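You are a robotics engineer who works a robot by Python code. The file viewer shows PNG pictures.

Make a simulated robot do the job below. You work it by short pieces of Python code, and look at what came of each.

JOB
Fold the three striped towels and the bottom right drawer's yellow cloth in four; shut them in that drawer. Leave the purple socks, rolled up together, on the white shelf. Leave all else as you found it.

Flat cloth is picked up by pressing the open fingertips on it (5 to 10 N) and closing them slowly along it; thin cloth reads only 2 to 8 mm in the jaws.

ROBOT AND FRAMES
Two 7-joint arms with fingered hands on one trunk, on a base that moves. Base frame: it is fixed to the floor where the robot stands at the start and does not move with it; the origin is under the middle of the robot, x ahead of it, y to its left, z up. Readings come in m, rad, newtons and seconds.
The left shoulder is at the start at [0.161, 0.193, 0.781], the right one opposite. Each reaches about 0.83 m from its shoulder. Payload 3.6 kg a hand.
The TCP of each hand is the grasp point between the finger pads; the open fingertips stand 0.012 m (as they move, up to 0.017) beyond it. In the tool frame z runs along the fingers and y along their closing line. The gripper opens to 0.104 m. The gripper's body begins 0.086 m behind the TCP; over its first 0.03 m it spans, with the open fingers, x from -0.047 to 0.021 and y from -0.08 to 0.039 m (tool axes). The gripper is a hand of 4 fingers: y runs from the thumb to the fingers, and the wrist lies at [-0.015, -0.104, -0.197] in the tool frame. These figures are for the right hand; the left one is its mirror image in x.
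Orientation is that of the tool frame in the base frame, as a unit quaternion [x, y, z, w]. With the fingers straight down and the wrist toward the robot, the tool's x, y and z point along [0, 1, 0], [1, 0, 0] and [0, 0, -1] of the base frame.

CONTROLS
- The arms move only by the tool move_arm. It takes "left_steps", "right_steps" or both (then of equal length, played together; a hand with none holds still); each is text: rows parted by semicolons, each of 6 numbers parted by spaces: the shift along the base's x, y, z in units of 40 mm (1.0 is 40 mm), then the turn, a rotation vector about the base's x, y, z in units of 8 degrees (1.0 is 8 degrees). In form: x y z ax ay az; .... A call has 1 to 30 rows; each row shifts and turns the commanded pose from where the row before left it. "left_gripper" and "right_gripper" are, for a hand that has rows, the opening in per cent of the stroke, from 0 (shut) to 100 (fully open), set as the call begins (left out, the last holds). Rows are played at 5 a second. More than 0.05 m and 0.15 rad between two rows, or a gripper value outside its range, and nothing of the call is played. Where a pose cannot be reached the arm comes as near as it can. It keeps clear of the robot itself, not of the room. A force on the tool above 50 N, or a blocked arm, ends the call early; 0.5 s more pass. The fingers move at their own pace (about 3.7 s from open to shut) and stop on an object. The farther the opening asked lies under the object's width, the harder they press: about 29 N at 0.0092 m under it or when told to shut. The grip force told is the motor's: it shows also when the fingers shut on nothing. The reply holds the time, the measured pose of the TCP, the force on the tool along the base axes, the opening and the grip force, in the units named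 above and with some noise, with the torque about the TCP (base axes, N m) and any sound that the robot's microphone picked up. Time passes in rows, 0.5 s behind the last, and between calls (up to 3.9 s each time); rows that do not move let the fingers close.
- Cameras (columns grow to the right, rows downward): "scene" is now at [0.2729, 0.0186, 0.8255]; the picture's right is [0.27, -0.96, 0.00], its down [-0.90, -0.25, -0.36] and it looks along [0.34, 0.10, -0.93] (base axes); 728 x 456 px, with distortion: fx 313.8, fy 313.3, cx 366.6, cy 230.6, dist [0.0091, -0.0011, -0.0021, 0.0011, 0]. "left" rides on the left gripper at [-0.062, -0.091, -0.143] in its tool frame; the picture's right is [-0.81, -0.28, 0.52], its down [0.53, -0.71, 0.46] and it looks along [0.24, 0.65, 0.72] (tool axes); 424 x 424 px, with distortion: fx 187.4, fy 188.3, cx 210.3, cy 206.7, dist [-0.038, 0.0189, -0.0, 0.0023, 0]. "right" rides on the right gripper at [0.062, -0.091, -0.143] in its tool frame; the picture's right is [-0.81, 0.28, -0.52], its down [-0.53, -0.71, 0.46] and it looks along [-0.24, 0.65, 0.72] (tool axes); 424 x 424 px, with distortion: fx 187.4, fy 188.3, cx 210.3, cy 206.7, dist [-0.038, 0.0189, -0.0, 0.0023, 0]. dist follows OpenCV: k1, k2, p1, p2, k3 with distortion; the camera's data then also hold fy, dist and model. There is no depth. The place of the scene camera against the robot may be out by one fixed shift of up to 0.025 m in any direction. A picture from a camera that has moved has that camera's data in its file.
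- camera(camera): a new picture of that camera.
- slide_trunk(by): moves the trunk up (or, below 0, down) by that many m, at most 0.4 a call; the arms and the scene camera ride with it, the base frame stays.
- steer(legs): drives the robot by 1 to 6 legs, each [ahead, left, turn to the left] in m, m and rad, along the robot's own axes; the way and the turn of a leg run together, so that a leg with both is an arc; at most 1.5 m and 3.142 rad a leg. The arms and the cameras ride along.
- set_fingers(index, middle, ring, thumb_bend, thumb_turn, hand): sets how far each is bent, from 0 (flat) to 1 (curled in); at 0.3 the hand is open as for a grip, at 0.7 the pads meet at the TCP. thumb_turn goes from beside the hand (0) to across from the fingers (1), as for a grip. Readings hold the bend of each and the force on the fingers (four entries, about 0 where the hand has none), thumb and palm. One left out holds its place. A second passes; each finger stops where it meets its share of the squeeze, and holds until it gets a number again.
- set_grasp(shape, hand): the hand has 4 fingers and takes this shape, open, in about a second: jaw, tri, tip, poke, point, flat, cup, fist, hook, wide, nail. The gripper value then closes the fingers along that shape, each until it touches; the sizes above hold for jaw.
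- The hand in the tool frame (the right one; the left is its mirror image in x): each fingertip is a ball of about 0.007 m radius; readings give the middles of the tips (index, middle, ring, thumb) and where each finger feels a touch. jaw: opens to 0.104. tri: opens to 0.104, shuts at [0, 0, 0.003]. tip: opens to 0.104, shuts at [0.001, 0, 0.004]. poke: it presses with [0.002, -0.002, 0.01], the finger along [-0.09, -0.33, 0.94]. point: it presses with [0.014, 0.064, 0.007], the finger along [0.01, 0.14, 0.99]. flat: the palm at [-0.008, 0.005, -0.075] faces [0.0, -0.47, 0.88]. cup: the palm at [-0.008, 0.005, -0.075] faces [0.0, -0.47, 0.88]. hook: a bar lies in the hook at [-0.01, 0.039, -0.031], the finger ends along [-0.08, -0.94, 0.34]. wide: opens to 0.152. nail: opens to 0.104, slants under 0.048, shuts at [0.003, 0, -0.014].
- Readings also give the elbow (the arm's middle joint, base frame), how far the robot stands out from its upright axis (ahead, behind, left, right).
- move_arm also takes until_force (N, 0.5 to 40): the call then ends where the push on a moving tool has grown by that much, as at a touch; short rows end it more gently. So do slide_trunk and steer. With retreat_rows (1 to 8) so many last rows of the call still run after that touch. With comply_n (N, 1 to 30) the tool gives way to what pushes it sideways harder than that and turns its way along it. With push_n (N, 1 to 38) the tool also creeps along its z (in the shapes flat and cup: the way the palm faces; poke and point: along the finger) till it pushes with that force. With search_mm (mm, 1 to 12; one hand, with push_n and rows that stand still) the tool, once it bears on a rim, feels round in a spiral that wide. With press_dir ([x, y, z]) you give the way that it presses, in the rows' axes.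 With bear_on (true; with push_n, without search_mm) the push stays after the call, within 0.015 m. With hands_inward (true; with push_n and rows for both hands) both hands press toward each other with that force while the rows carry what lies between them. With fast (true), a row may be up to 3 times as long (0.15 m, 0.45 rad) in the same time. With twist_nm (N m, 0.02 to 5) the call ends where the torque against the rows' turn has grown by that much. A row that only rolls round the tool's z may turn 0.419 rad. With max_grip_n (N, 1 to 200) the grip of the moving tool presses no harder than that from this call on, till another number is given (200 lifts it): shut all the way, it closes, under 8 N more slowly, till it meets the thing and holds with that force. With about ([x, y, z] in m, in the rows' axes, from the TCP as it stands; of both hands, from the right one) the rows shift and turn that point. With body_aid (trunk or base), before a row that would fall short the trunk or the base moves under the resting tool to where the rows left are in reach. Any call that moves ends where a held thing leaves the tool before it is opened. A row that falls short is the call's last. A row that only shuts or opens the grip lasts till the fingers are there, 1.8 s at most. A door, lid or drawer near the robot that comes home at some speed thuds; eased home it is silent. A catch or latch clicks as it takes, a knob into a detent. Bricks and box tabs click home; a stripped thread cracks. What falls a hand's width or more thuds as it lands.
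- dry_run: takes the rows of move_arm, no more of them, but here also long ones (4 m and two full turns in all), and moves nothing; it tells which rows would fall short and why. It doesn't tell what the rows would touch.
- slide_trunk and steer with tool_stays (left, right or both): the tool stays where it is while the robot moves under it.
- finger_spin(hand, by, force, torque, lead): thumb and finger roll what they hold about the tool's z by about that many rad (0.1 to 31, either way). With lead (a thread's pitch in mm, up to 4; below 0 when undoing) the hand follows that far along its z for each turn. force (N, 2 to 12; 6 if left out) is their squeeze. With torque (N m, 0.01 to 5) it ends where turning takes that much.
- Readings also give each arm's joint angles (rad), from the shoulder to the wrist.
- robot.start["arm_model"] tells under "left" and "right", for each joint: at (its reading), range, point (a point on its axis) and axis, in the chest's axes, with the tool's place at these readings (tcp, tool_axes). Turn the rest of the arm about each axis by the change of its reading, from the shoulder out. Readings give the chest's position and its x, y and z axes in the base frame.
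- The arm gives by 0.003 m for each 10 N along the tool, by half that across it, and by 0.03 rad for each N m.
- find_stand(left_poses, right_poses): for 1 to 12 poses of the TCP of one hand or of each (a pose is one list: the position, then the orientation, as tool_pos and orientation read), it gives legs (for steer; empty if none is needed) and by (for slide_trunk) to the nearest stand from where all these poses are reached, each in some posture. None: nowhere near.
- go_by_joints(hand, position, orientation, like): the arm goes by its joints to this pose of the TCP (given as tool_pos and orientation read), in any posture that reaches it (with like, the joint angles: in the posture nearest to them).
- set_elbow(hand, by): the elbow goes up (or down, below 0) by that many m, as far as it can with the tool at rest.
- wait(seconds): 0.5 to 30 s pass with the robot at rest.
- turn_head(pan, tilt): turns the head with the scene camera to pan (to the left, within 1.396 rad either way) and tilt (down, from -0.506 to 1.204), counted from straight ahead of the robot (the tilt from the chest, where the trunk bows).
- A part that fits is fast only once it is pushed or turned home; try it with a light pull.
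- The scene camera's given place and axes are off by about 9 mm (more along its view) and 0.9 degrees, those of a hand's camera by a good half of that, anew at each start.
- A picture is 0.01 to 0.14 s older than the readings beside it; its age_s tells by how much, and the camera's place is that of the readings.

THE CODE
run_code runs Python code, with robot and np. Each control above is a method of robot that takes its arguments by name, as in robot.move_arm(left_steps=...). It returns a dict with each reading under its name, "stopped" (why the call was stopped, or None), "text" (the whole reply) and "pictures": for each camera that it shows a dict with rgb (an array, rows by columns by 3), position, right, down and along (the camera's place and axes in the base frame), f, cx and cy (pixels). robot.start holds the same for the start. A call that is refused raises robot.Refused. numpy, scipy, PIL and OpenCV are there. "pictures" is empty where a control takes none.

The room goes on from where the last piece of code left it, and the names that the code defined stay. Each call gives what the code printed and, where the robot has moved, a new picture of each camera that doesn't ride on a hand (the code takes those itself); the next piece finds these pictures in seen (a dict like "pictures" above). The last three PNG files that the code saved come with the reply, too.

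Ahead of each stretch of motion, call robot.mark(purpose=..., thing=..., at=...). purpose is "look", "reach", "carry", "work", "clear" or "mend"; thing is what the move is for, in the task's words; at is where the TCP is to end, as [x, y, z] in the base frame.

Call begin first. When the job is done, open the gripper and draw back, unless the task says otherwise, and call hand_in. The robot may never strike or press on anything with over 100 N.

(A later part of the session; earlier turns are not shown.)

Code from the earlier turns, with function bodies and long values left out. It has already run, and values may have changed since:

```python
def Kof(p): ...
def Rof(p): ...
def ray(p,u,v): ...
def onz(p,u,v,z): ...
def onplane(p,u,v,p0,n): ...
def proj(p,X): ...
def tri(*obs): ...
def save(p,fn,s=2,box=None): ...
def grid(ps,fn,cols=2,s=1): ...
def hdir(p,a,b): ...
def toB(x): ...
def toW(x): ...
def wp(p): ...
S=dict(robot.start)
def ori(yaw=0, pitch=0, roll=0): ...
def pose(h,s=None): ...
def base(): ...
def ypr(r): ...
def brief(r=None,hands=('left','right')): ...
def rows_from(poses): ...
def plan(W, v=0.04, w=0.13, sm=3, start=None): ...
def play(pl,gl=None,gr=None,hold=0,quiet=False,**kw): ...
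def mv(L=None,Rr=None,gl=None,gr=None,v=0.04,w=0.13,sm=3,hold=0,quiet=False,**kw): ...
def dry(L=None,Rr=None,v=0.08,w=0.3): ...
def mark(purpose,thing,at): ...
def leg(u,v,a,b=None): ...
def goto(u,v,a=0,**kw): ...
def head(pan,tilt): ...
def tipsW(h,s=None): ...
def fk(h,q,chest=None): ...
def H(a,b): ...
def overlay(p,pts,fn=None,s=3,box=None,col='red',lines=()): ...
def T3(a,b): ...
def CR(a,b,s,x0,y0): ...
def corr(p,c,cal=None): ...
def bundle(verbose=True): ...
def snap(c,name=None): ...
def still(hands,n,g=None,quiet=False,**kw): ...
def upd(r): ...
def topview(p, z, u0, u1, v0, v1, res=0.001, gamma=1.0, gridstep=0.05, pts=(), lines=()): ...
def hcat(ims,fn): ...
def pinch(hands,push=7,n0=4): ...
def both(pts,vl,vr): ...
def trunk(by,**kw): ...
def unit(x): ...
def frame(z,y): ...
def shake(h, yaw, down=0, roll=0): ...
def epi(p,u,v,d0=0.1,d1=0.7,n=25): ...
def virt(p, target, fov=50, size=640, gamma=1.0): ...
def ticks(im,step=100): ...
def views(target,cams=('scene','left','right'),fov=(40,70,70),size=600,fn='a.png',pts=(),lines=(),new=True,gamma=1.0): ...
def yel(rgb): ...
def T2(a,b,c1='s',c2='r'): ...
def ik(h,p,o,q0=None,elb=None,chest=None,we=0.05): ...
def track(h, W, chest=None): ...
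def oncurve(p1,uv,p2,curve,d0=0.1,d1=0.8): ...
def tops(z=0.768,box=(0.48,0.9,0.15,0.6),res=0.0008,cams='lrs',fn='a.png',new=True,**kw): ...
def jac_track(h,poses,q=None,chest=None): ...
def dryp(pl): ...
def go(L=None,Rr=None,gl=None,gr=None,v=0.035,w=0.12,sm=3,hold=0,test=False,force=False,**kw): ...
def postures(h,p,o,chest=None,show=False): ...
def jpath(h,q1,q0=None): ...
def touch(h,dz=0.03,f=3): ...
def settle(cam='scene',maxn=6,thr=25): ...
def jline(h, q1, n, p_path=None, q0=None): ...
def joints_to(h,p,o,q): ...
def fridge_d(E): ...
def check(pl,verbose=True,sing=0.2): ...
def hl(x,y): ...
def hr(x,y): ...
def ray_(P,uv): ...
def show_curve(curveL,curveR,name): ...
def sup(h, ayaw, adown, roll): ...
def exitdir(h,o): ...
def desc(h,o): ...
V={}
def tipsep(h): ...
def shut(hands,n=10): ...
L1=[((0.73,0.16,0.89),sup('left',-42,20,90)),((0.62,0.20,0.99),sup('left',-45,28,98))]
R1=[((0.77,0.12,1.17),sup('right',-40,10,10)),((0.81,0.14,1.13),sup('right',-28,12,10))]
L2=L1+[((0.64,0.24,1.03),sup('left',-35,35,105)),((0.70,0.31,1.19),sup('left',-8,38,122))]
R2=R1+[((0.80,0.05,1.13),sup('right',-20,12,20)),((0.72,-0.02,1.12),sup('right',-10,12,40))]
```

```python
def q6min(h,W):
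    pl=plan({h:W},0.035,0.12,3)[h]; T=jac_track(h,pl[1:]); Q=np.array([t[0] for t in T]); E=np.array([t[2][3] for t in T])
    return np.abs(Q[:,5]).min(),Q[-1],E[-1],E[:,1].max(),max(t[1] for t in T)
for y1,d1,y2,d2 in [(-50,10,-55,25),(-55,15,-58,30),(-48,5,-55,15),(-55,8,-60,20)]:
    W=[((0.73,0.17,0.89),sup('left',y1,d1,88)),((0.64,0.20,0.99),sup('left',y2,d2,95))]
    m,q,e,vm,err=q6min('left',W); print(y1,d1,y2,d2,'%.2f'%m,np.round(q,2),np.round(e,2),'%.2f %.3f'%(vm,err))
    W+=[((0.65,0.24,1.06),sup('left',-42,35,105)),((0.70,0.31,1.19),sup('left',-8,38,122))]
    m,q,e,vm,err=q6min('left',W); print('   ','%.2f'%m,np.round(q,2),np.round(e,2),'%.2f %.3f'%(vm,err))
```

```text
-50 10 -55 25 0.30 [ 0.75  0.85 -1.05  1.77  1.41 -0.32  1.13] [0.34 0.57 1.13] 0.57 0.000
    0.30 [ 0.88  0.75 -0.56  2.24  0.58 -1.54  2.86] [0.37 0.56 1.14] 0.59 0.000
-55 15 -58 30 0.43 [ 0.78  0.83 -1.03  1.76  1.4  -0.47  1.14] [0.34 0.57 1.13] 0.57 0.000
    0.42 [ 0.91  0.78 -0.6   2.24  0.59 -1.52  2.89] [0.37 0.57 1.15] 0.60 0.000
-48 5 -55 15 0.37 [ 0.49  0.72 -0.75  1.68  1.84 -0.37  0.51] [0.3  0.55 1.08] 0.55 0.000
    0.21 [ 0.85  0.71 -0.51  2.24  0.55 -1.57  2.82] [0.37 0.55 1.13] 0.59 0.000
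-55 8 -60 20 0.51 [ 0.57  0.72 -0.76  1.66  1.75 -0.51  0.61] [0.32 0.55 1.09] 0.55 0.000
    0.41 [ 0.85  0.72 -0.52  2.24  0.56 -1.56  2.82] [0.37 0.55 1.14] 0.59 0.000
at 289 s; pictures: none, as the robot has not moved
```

```python
L1=[((0.73,0.17,0.89),sup('left',-55,8,88)),((0.64,0.18,0.99),sup('left',-60,20,95))]
R1=[((0.77,0.12,1.17),sup('right',-40,10,10)),((0.81,0.12,1.13),sup('right',-28,12,10))]
mark('work','yellow cloth',(0.64,0.18,0.99))
go(L=L1,Rr=R1)
print(tipsep('left'),S['left_joint angles'],S['right_joint angles'])
views([0.72,0.15,1.0],cams=('scene','left','right'),fov=(60,90,90),size=560)
```

```text
l q [ 0.6   0.7  -0.82  1.67  1.68 -0.47  0.69] |q6|>0.47 m j2 0.30 elb [0.32 0.54 1.09] vmax 0.54 zmin 1.04 
  r q [ 0.99  0.03 -0.85  1.47  2.49  1.55 -1.83] |q6|>1.55 m j6 0.01 elb [ 0.44 -0.01  1.11] fr 0.22 
t 291.9 stopped None base [0.1843 0.1682 0.009 ] chest [0.1793 0.1642 1.3095] trunk [-0.529, 0.008]
  left [0.6405 0.1801 0.9904] ypr [ 44.8 -50.7 -69.6] F [-1.8 -1.9 -2.3] gap 0.0 grip 28.4 ff [0.1, 0.0, 0.1, 0.1, 0.0, 0.0] elb [0.34 0.55 1.11]
  right [0.8101 0.1199 1.1301] ypr [-30.2  40.4   9.9] F [ 0.6 -0.4  0.9] gap 0.0 grip 29.5 ff [0.0, 0.1, 0.0, 0.1, 0.1, 0.0] elb [ 0.45 -0.02  1.12]
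[0.0103 0.0066 0.0055] [0.698, 0.757, -0.977, 1.667, 1.799, -0.365, 0.654] [1.031, 0.056, -0.909, 1.47, 2.546, 1.58, -1.787]
at 293 s; pictures: scene, a.png
```

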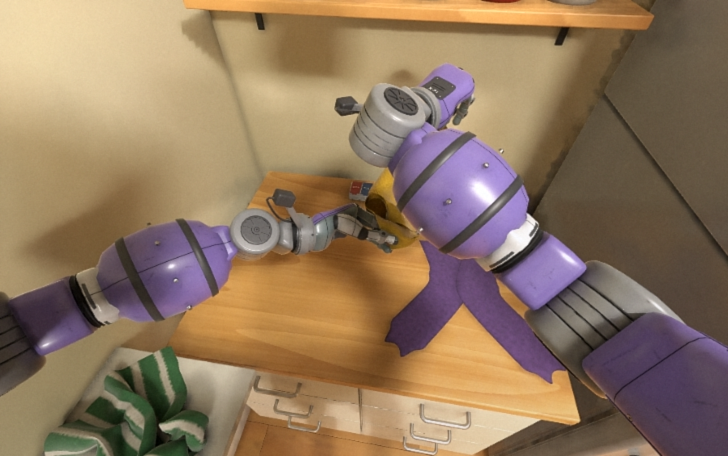

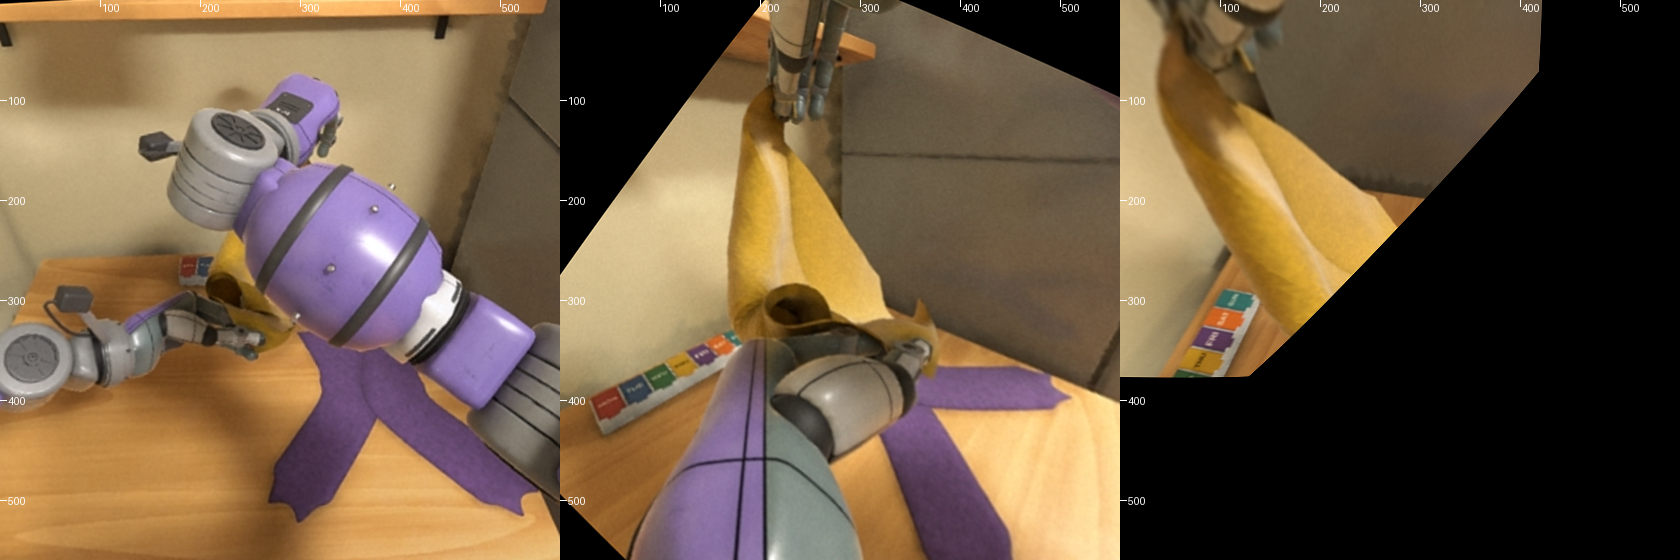

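```python
def jinfo(h,q1,q0=None):
    q0=np.array(S[h+'_joint angles'] if q0 is None else q0); T=[fk(h,q0+(q1-q0)*t) for t in np.linspace(0,1,11)]
    X=np.array([t[0] for t in T]);E=np.array([t[2][3] for t in T]);Wr=np.array([t[2][5] for t in T])
    d=unit(X[-1]-X[0]); dev=np.linalg.norm((X-X[0])-np.outer(np.clip((X-X[0])@d,0,np.linalg.norm(X[-1]-X[0])),d),axis=1)
    print('  tcp',np.round(X[::2],2).tolist(),'dev %.2f sink %.2f'%(dev.max(),min(X[0,2],X[-1,2])-X[:,2].min()),'fr elb %.2f'%fridge_d(E),'wrist',np.round(Wr[::5],2).tolist())
for p,o,q0 in [((0.60,0.02,1.02),sup('right',5,28,70),[0,0.2,-0.3,2.1,-0.3,-1,1.5]),((0.62,0.0,1.05),sup('right',5,20,60),[0,0.2,-0.3,2.1,-0.3,-1,1.5]),((0.62,0.04,1.02),sup('right',15,20,70),[0,0.2,-0.3,2.1,-0.3,-1,1.5])]:
    q,e,pts=ik('right',np.array(p),o,q0,np.array([0.18,-0.08,1.0])); print(np.round(q,2),e,np.round(pts[3],2)); jinfo('right',q)
```

```text
[-0.11  0.18 -0.06  2.38  0.06 -1.02  1.34] 0.000175602051370524 [ 0.15 -0.08  1.  ]
  tcp [[0.81, 0.12, 1.13], [0.81, 0.14, 1.23], [0.73, 0.16, 1.29], [0.67, 0.18, 1.25], [0.64, 0.15, 1.14], [0.6, 0.02, 1.02]] dev 0.20 sink 0.00 fr elb 0.20 wrist [[0.62, 0.2, 1.21], [0.54, 0.09, 1.15], [0.41, -0.04, 1.12]]
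[-0.07  0.16  0.03  2.36  0.16 -0.91  1.08] 0.00010431336168118815 [ 0.16 -0.08  1.  ]
  tcp [[0.81, 0.12, 1.13], [0.81, 0.13, 1.23], [0.75, 0.14, 1.29], [0.68, 0.15, 1.27], [0.66, 0.12, 1.17], [0.62, 0.0, 1.05]] dev 0.19 sink 0.00 fr elb 0.20 wrist [[0.62, 0.2, 1.21], [0.55, 0.08, 1.16], [0.42, -0.06, 1.13]]
[-0.08  0.17 -0.01  2.24  0.35 -0.79  1.05] 0.00011406941344747266 [ 0.16 -0.08  1.  ]
  tcp [[0.81, 0.12, 1.13], [0.81, 0.13, 1.21], [0.76, 0.13, 1.26], [0.7, 0.14, 1.24], [0.66, 0.13, 1.14], [0.62, 0.04, 1.02]] dev 0.15 sink 0.00 fr elb 0.20 wrist [[0.62, 0.2, 1.21], [0.55, 0.08, 1.14], [0.43, -0.05, 1.09]]
at 293 s; pictures: none, as the robot has not moved
```

```python
mark('clear','yellow cloth',(0.60,0.0,1.03))
go(Rr=[((0.815,0.10,1.14),None)],gr=55,v=0.006,sm=1,hold=2)
p=np.array((0.60,0.0,1.03)); o=sup('right',15,20,70)
q,e,pts=ik('right',p,o,[0,0.2,-0.3,2.1,-0.3,-1,1.5],np.array([0.16,-0.08,1.0])); print(np.round(q,2)); jinfo('right',q)
try: joints_to('right',p,o,q)
except robot.Refused as ex: print('REFUSED',ex)
views([0.70,0.18,0.92],cams=('scene','left','right'),fov=(50,90,90),size=560)
```

```text
r q [ 1.04  0.1  -0.88  1.51  2.58  1.57 -1.82] |q6|>1.57 m j5 0.28 elb [ 0.45 -0.04  1.12] fr 0.19 
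t 294.1 stopped None base [0.1843 0.1682 0.009 ] chest [0.1792 0.1643 1.3095] trunk [-0.529, 0.008]
  right [0.8151 0.1002 1.1404] ypr [-30.2  40.4   9.9] F [ 0.2 -0.7  1.1] gap 0.0569 grip 0.1 ff [0.1, 0.0, 0.0, 0.0, 0.0, 0.1] elb [ 0.45 -0.04  1.12]
[-0.14  0.14  0.17  2.3   0.57 -0.85  0.87]
  tcp [[0.82, 0.1, 1.14], [0.82, 0.1, 1.22], [0.77, 0.09, 1.27], [0.71, 0.1, 1.25], [0.66, 0.08, 1.16], [0.6, -0.0, 1.03]] dev 0.15 sink 0.00 fr elb 0.19 wrist [[0.62, 0.18, 1.22], [0.55, 0.05, 1.15], [0.41, -0.09, 1.1]]
t 297.9 stopped None base [0.1843 0.1683 0.009 ] chest [0.1783 0.1642 1.3103] trunk [-0.529, 0.008]
  right [ 0.6001 -0.0008  1.03  ] ypr [-27.7   6.6  61.9] F [-1.5  3.1  2.6] gap 0.0569 grip 0.0 ff [0.1, 0.0, 0.0, 0.0, 0.0, 0.0] elb [ 0.14 -0.1   1.01]
[-0.155, 0.229, 0.126, 2.297, 0.536, -0.796, 0.972]
at 299 s; pictures: scene, a.png
```

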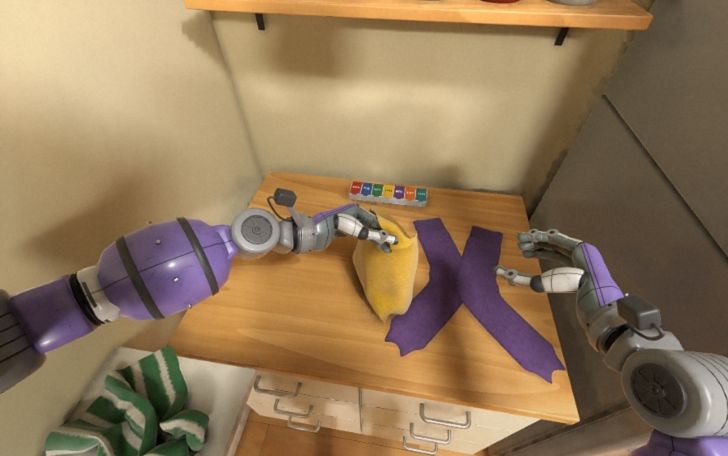

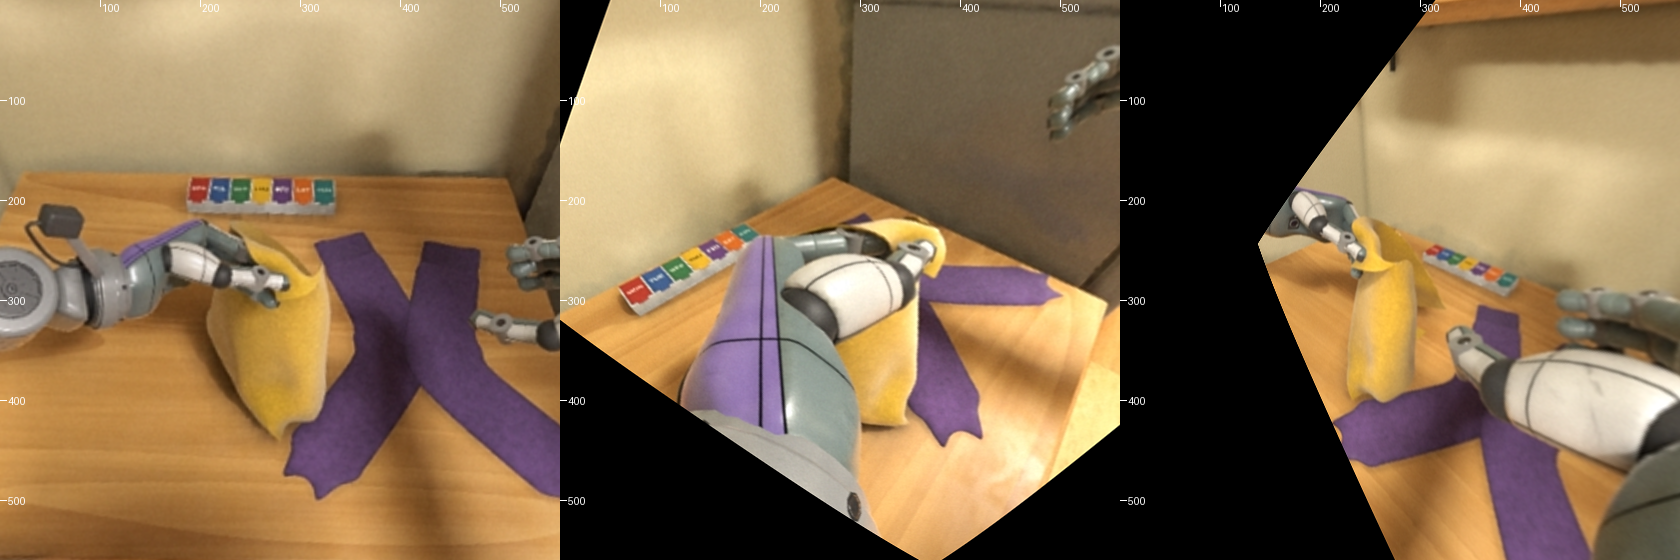

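```python
mark('work','yellow cloth',(0.69,0.22,1.19))
Lw=[((0.66,0.19,1.08),sup('left',-55,25,100)),((0.69,0.22,1.19),sup('left',-42,28,108))]
go(L=Lw,v=0.03)
settle()
print(S['left_joint angles'])
views([0.71,0.22,1.0],cams=('scene','left','right'),fov=(50,90,80),size=560)
```

```text
l q [ 1.09  0.93 -0.92  2.05  1.01 -0.79  2.2 ] |q6|>0.32 m j4 0.46 elb [0.37 0.59 1.2 ] vmax 0.59 zmin 1.12 ['WALL']
Traceback (most recent call last):
  File "code114", line 4, in <module>
    go(L=Lw,v=0.03)
    ~~^^^^^^^^^^^^^
  File "code64", line 44, in go
    if not (a and b) and not force: raise RuntimeError('not played')
                                    ^^^^^^^^^^^^^^^^^^^^^^^^^^^^^^^^
RuntimeError: not played
at 299 s; pictures: scene
```

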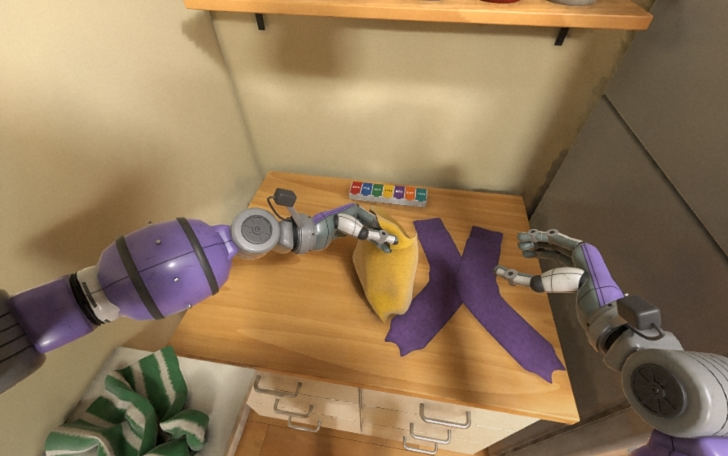

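```python
def elb(h,by):
    r=upd(robot.set_elbow(hand=h,by=by)); print(h,'elbow',np.round(toW(np.array(S[h+'_elbow'])),3),S[h+'_joint angles'],r['stopped'])
elb('left',-0.07)
go(L=Lw,v=0.03)
settle()
print(S['left_joint angles'])
views([0.71,0.22,1.0],cams=('scene','left','right'),fov=(50,90,80),size=560)
```

```text
left elbow [0.293 0.485 1.037] [0.398, 0.457, -0.417, 1.667, 1.41, -0.785, 0.689] None
  l q [ 0.72  0.52 -0.31  2.06  0.92 -1.24  1.85] |q6|>0.79 m j4 0.46 elb [0.37 0.5  1.09] vmax 0.51 zmin 1.04 
t 302.8 stopped None base [0.1843 0.1682 0.009 ] chest [0.179  0.1642 1.3097] trunk [-0.529, 0.008]
  left [0.6895 0.22   1.191 ] ypr [ 82.7 -67.3 -57.5] F [-1.3 -2.1 -2.1] gap 0.0 grip 28.9 ff [0.0, 0.0, 0.0, 0.1, 0.0, 0.1] elb [0.37 0.5  1.09]
moving px 969
moving px 321
moving px 175
moving px 646
moving px 320
moving px 27
[0.712, 0.508, -0.3, 2.059, 0.913, -1.241, 1.836]
at 308 s; pictures: scene, a.png
```

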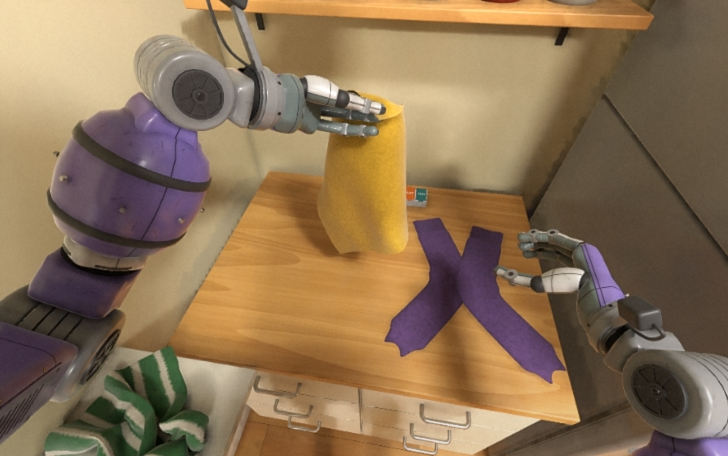

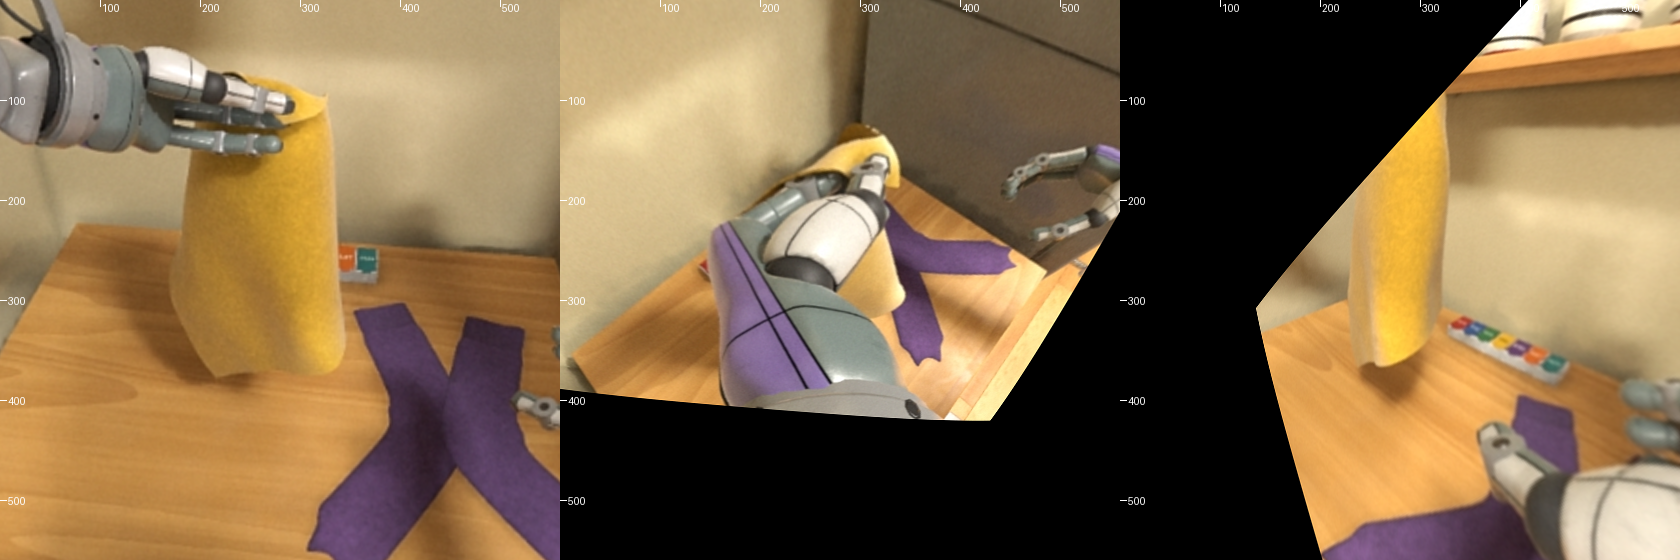

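```python
print(T2((215,378),(233,367)), exitdir('left',pose('left')[1]))
def spin(h,ayaw,adown,dorsal):
    # hand axis at (ayaw,adown); the back of the hand faces the compass direction 'dorsal'
    a=np.array([np.cos(np.radians(adown))*np.cos(np.radians(ayaw)),np.cos(np.radians(adown))*np.sin(np.radians(ayaw)),-np.sin(np.radians(adown))])
    d=np.array([np.cos(np.radians(dorsal)),np.sin(np.radians(dorsal)),0.]); n=unit(d+np.array([0,0,1.])*(-(d@a)/a[2]))
    return frame(0.799*a-0.602*n,0.602*a+0.799*n)
for tp,ay,ad in [((0.76,0.24,1.17),-15,70),((0.76,0.24,1.17),-15,62),((0.72,0.24,1.17),-25,60)]:
    W=[((0.72,0.23,1.18),spin('left',-30,48,55)),(tp,spin('left',ay,ad,20)),(tp,spin('left',ay,ad,-30)),(tp,spin('left',ay,ad,-80))]
    print([np.round(w[1].as_matrix()[:,2],2).tolist() for w in W],[exitdir('left',w[1]) for w in W])
    go(L=W,test=True)
```

```text
(array([0.6915, 0.2911, 0.8529]), [0.0027, 0.0027]) (-7, 58)
[[0.12, -0.76, -0.64], [-0.28, -0.27, -0.92], [-0.23, 0.21, -0.95], [0.16, 0.52, -0.84]] [(-39, 42), (-73, 11), (-118, -5), (-167, -18)]
  l q [ 1.62  0.26 -1.09  1.18  1.11 -1.65 -0.57] |q6|>1.27 m j6 0.27 elb [0.51 0.41 1.29] vmax 0.50 zmin 1.09 
test True True
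[[0.12, -0.76, -0.64], [-0.16, -0.29, -0.95], [-0.1, 0.17, -0.98], [0.26, 0.48, -0.84]] [(-39, 42), (-76, 14), (-117, -6), (-164, -25)]
  l q [ 1.59  0.35 -1.12  1.37  1.05 -1.55 -0.45] |q6|>1.27 m j6 0.35 elb [0.5  0.44 1.28] vmax 0.50 zmin 1.09 
test True True
[[0.12, -0.76, -0.64], [-0.16, -0.36, -0.92], [-0.09, 0.09, -0.99], [0.26, 0.39, -0.88]] [(-39, 42), (-78, 19), (-119, -2), (-162, -23)]
  l q [ 1.52  0.46 -1.04  1.61  1.09 -1.57 -0.33] |q6|>1.27 m j6 0.34 elb [0.49 0.47 1.26] vmax 0.50 zmin 1.09 
test True True
at 308 s; pictures: scene
```

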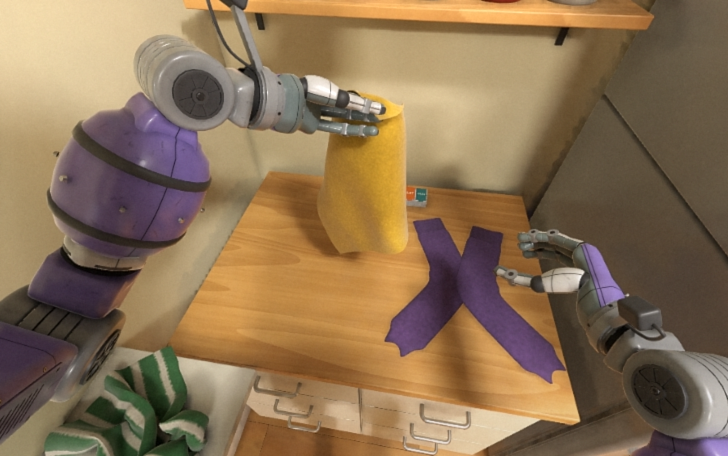

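```python
tp=(0.75,0.26,1.17)
W=[((0.72,0.24,1.18),spin('left',-30,48,55)),(tp,spin('left',-15,68,20)),(tp,spin('left',-15,68,-45))]
mark('work','yellow cloth',tp)
go(L=W,w=0.10)
settle()
print(S['left_joint angles'])
views([0.73,0.24,0.98],cams=('scene','left','right'),fov=(46,90,70),size=600)
```

```text
l q [ 1.57  0.34 -1.    1.26  1.05 -1.67 -0.01] |q6|>1.26 m j6 0.26 elb [0.5  0.44 1.28] vmax 0.51 zmin 1.09 
t 313.4 stopped None base [0.1843 0.1682 0.009 ] chest [0.1789 0.1643 1.3097] trunk [-0.529, 0.008]
  left [0.7502 0.2603 1.1695] ypr [-41.1 -17.2  10.3] F [ 0.3  0.3 -0.1] gap 0.0 grip 28.6 ff [0.1, 0.0, 0.0, 0.0, 0.0, 0.1] elb [0.5  0.44 1.27]
moving px 6924
moving px 4663
moving px 1093
moving px 823
moving px 1928
moving px 2098
[1.552, 0.333, -0.97, 1.262, 1.025, -1.682, -0.01]
at 320 s; pictures: scene, a.png
```

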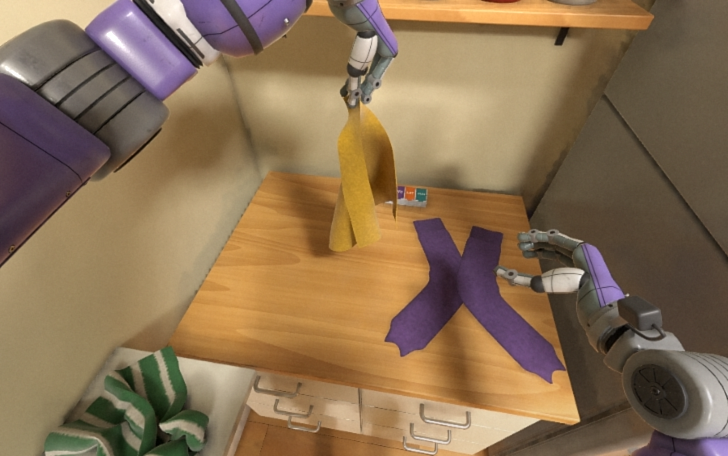

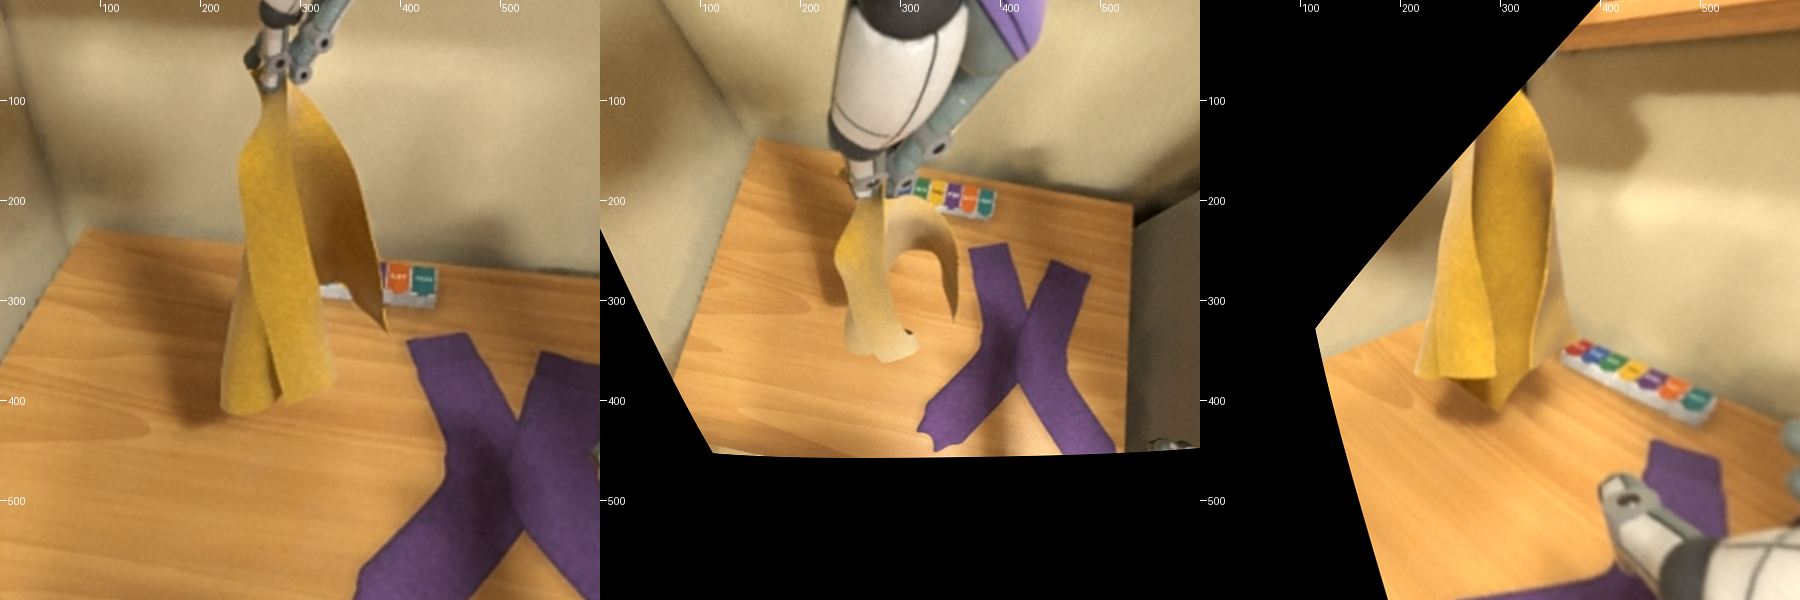

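```python
upd(robot.wait(seconds=4)); settle()
views([0.72,0.20,0.93],cams=('scene','left','right'),fov=(28,50,44),size=640)
```

```text
moving px 380
moving px 197
moving px 26
moving px 0
at 330 s; pictures: scene, a.png
```

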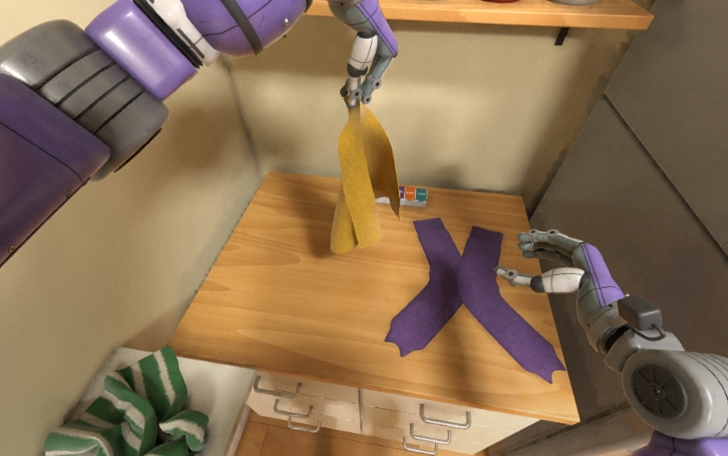

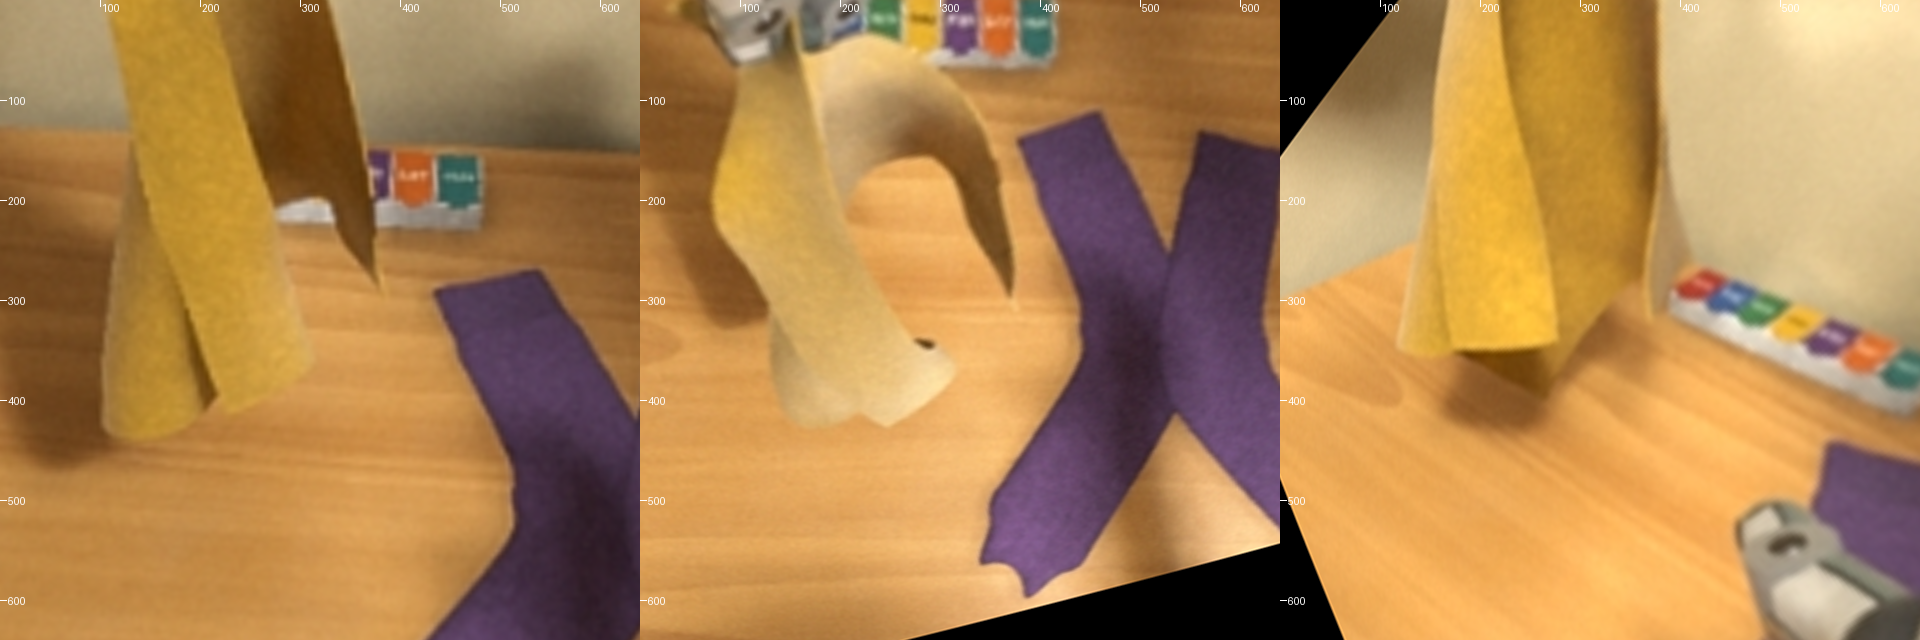

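```python
Bc=tri((V['s'],383,294),(V['l'],376,310),(V['r'],371,322)); print(Bc, np.linalg.norm(Bc[0]-pose('left')[0]))
print('left corner',tri((V['s'],222,413),(V['l'],245,426),(V['r'],172,349)))
hemL=[(376,310),(352,265),(335,230),(322,190),(300,163),(275,157),(240,162),(210,185)]
for q in [(360,265),(340,235),(330,205),(310,198),(280,205)]: print('hem',q,oncurve(V['s'],q,V['l'],hemL)[:1])
edgeR=[(371,322),(366,280),(372,220),(378,150),(379,80),(377,0)]
for q in [(377,240),(368,180),(352,100),(325,0)]: print('edge',q,oncurve(V['s'],q,V['r'],edgeR)[:1])
```

```text
(array([0.7239, 0.1692, 0.9424]), [0.0028, 0.0006, 0.0024]) 0.24627907521410922
left corner (array([0.66  , 0.2421, 0.9254]), [0.0015, 0.0004, 0.0019])
hem (360, 265) [(array([0.7489, 0.1815, 0.9405]), np.float64(0.3))]
hem (340, 235) [(array([0.7878, 0.1937, 0.9233]), np.float64(0.2))]
hem (330, 205) [(array([0.7976, 0.1997, 0.9356]), np.float64(0.3))]
hem (310, 198) [(array([0.8179, 0.212 , 0.9215]), np.float64(0.3))]
hem (280, 205) [(array([0.8264, 0.2297, 0.9073]), np.float64(0.3))]
edge (377, 240) [(array([0.7243, 0.1734, 0.9825]), np.float64(0.6))]
edge (368, 180) [(array([0.7347, 0.1788, 1.0101]), np.float64(0.6))]
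edge (352, 100) [(array([0.7448, 0.1874, 1.0475]), np.float64(0.5))]
edge (325, 0) [(array([0.7699, 0.201 , 1.0815]), np.float64(19.9))]
at 330 s; pictures: none, as the robot has not moved
```

```python
G=np.array((0.741,0.177,0.962))
for yw,dn,rl in [(28,25,0),(28,30,10),(35,25,10),(30,35,10)]:
    o=shake('right',yw,dn,rl); z=o.as_matrix()[:,2]; zh=unit(np.r_[z[:2],-0.2])
    print((yw,dn,rl),desc('right',o))
    go(Rr=[(G-0.08*zh,o),(G,o)],test=True)
```

```text
(28, 25, 0) [-12.  20.  74.]
  r q [ 0.24 -0.4  -0.25  1.51 -1.13 -0.65  2.12] |q6|>0.58 m j2 0.00 elb [0.25 0.1  1.02] fr 0.15 
test True True
(28, 30, 10) [-11.  18.  64.]
  r q [ 0.23 -0.4  -0.23  1.52 -1.13 -0.6   1.91] |q6|>0.60 m j2 0.00 elb [0.25 0.1  1.02] fr 0.15 
test True True
(35, 25, 10) [-3. 14. 67.]
  r q [ 0.2  -0.4  -0.14  1.54 -0.92 -0.37  1.72] |q6|>0.37 m j2 0.00 elb [0.24 0.1  1.02] fr 0.15 
test True True
(30, 35, 10) [-10.  22.  60.]
  r q [ 0.26 -0.38 -0.24  1.56 -0.97 -0.69  1.72] |q6|>0.69 m j2 0.02 elb [0.26 0.1  1.02] fr 0.15 
test True True
at 330 s; pictures: scene
```

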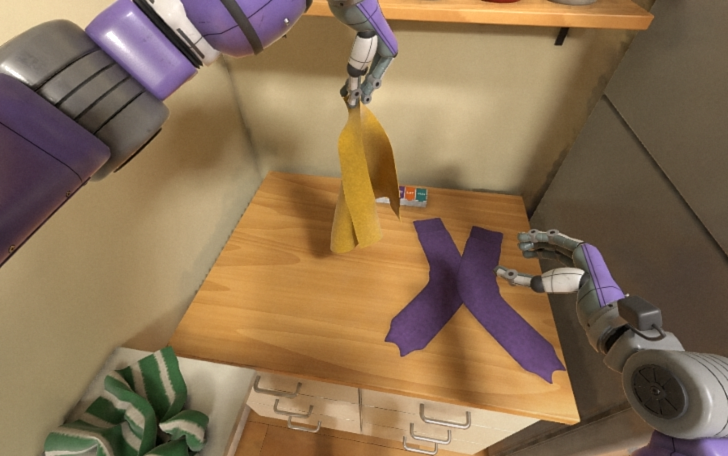

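```python
o=shake('right',34,28,8); z=o.as_matrix()[:,2]; zh=unit(np.array([np.cos(np.radians(27)),np.sin(np.radians(27)),-0.15]))
mark('reach','yellow cloth',G)
go(Rr=[(G-0.085*zh,o),(G,o)],gr=50,v=[0.035,0.02])
views(G,cams=('scene','left','right'),fov=(22,40,50),size=600,pts=[pose('right')[0]])
```

```text
r q [ 0.21 -0.39 -0.17  1.56 -0.91 -0.49  1.72] |q6|>0.49 m j2 0.01 elb [0.25 0.1  1.02] fr 0.15 
t 334.5 stopped None base [0.1843 0.1682 0.009 ] chest [0.1791 0.1643 1.3097] trunk [-0.529, 0.008]
  right [0.7412 0.1772 0.9616] ypr [-39.9  14.1  61. ] F [-1.5  1.9  2.7] gap 0.0517 grip 0.1 ff [0.1, 0.0, 0.1, 0.1, 0.0, 0.0] elb [ 0.33 -0.06  1.02]
at 335 s; pictures: scene, a.png
```

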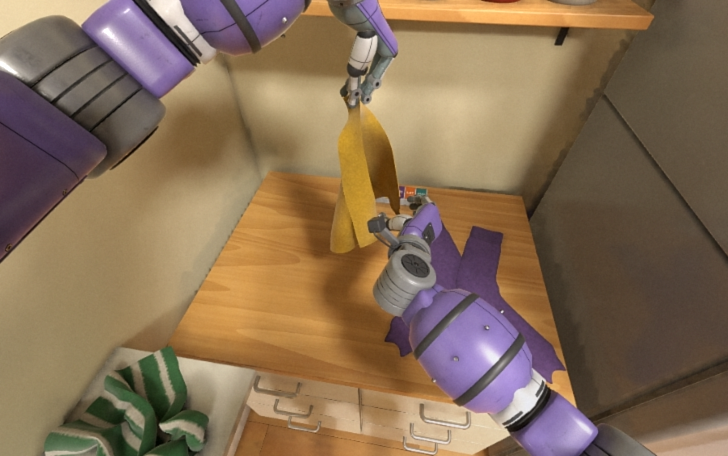

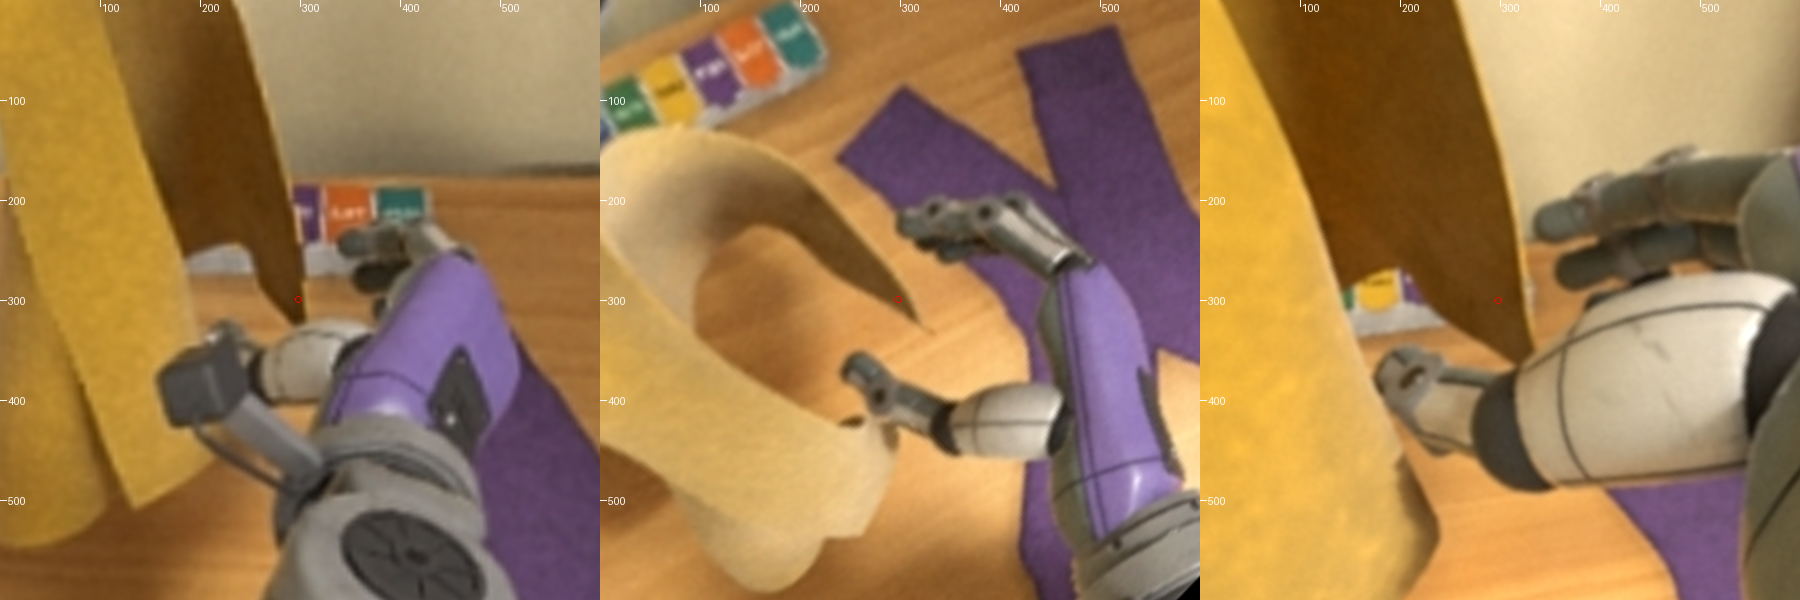

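```python
shut(['right'])
Lw=[((0.70,0.34,1.14),ori(-20,0,5)),((0.60,0.45,1.11),ori(0,25,0))]
Rw=[((0.69,0.19,1.03),ori(-20,22,30)),((0.60,0.215,1.11),ori(0,25,0))]
pl=plan({'left':Lw,'right':Rw},0.03,0.1,3); print(np.round([np.linalg.norm(a[0]-b[0]) for a,b in zip(pl['left'],pl['right'])],3))
go(L=Lw,Rr=Rw,v=0.03,w=0.1,test=True); print(S['stands out'])
views(G,cams=('left','right'),fov=(40,50),size=500,pts=[pose('right')[0]])
```

```text
t 338.6 stopped None base [0.1843 0.1682 0.009 ] chest [0.179  0.1643 1.3097] trunk [-0.529, 0.008]
  right [0.7407 0.177  0.9615] ypr [-39.9  14.1  61. ] F [-1.4  2.   2.8] gap 0.0 grip 29.2 ff [0.1, 0.1, 0.0, 0.0, 0.0, 0.0] elb [ 0.33 -0.06  1.02]
  tipsep right [0.0099 0.0097 0.007 ]
[0.224 0.221 0.214 0.206 0.199 0.193 0.189 0.187 0.187 0.19  0.195 0.203 0.212 0.223 0.231 0.235]
  l q [ 0.49  1.58 -0.61  2.46  0.28 -0.9   1.4 ] |q6|>0.90 m j4 0.05 elb [0.22 0.67 1.3 ] vmax 0.67 zmin 1.21 ['WALL']
  r q [ 0.95  0.15 -1.16  2.2  -0.22 -1.94  1.07] |q6|>1.04 m j6 0.07 elb [ 0.43 -0.05  1.1 ] fr 0.16 
test False True
[0.63, 0.26, 0.35, 0.29]
at 339 s; pictures: scene, a.png
```

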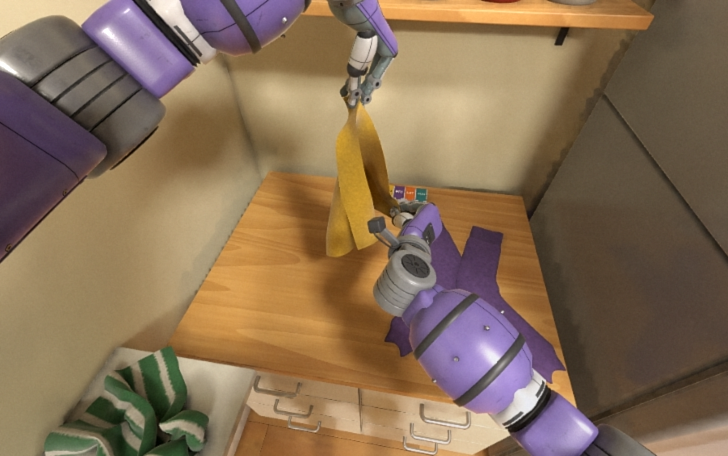

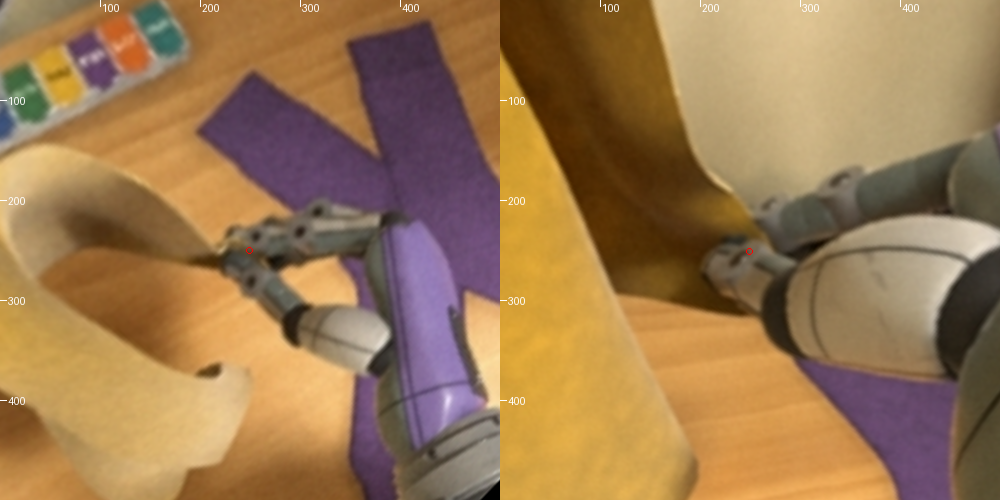

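```python
Lw=[((0.75,0.32,1.14),ori(-20,0,5)),((0.74,0.41,1.10),ori(0,30,0))]
Rw=[((0.74,0.17,1.03),ori(-20,22,30)),((0.74,0.18,1.10),ori(0,30,0))]
pl=plan({'left':Lw,'right':Rw},0.03,0.1,3); print(np.round([np.linalg.norm(a[0]-b[0]) for a,b in zip(pl['left'],pl['right'])],3))
mark('work','yellow cloth',(0.74,0.41,1.10))
go(L=Lw,Rr=Rw,v=0.03,w=0.1)
print(tipsep('left'),tipsep('right'))
views([0.74,0.30,0.96],cams=('scene','left','right'),fov=(50,90,90),size=600)
```

```text
[0.224 0.221 0.214 0.206 0.199 0.193 0.189 0.187 0.187 0.189 0.194 0.2   0.209 0.219 0.226 0.23 ]
  l q [ 0.79  0.96 -0.69  2.02  0.27 -0.98  0.95] |q6|>0.98 m j6 0.34 elb [0.33 0.6  1.16] vmax 0.60 zmin 1.16 ['WALL']
  r q [ 1.07  0.29 -1.1   1.84 -0.1  -1.47  1.13] |q6|>1.04 m j6 0.54 elb [ 0.45 -0.09  1.13] fr 0.14 
Traceback (most recent call last):
  File "code123", line 6, in <module>
    go(L=Lw,Rr=Rw,v=0.03,w=0.1)
    ~~^^^^^^^^^^^^^^^^^^^^^^^^^
  File "code64", line 44, in go
    if not (a and b) and not force: raise RuntimeError('not played')
                                    ^^^^^^^^^^^^^^^^^^^^^^^^^^^^^^^^
RuntimeError: not played
at 340 s; pictures: scene
```

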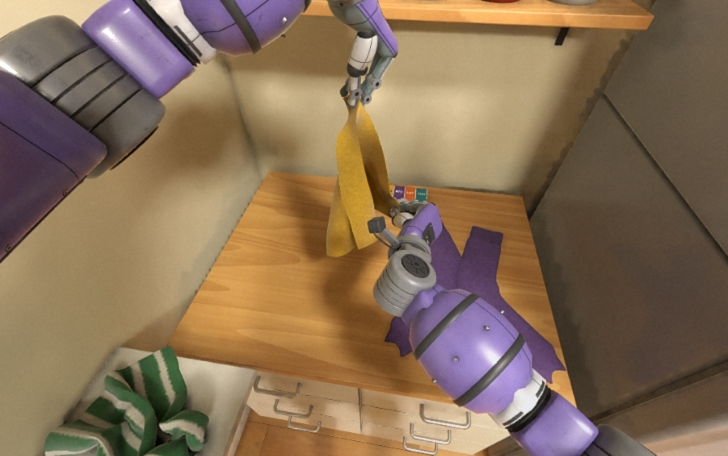

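```python
elb('left',-0.045)
go(L=Lw,Rr=Rw,v=0.03,w=0.1)
print(tipsep('left'),tipsep('right'))
views([0.74,0.30,0.96],cams=('scene','left','right'),fov=(50,90,90),size=600)
```

```text
left elbow [0.499 0.406 1.235] [1.415, 0.211, -0.672, 1.26, 0.75, -1.831, -0.134] None
  l q [ 0.54  0.6  -0.23  2.02  0.27 -1.1   0.47] |q6|>1.10 m j6 0.18 elb [0.32 0.53 1.08] vmax 0.53 zmin 1.08 
  r q [ 1.07  0.29 -1.1   1.84 -0.1  -1.47  1.13] |q6|>1.04 m j6 0.54 elb [ 0.45 -0.09  1.13] fr 0.14 
t 345.3 stopped None base [0.1843 0.1683 0.009 ] chest [0.1794 0.1642 1.3094] trunk [-0.529, 0.008]
  left [0.7402 0.4104 1.1004] ypr [ 0.2 29.7  0.3] F [ 0.8 -0.3  0.2] gap 0.0 grip 29.4 ff [0.1, 0.0, 0.1, 0.1, 0.1, 0.0] elb [0.32 0.53 1.08]
  right [0.7402 0.1796 1.1003] ypr [ 0.1 30.1 -0.2] F [0.4 0.  1.1] gap 0.0 grip 28.2 ff [0.0, 0.0, 0.0, 0.0, 0.0, 0.0] elb [ 0.45 -0.09  1.13]
[ 0.0103 -0.0002  0.0043] [0.0097 0.0107 0.007 ]
at 346 s; pictures: scene, a.png
```

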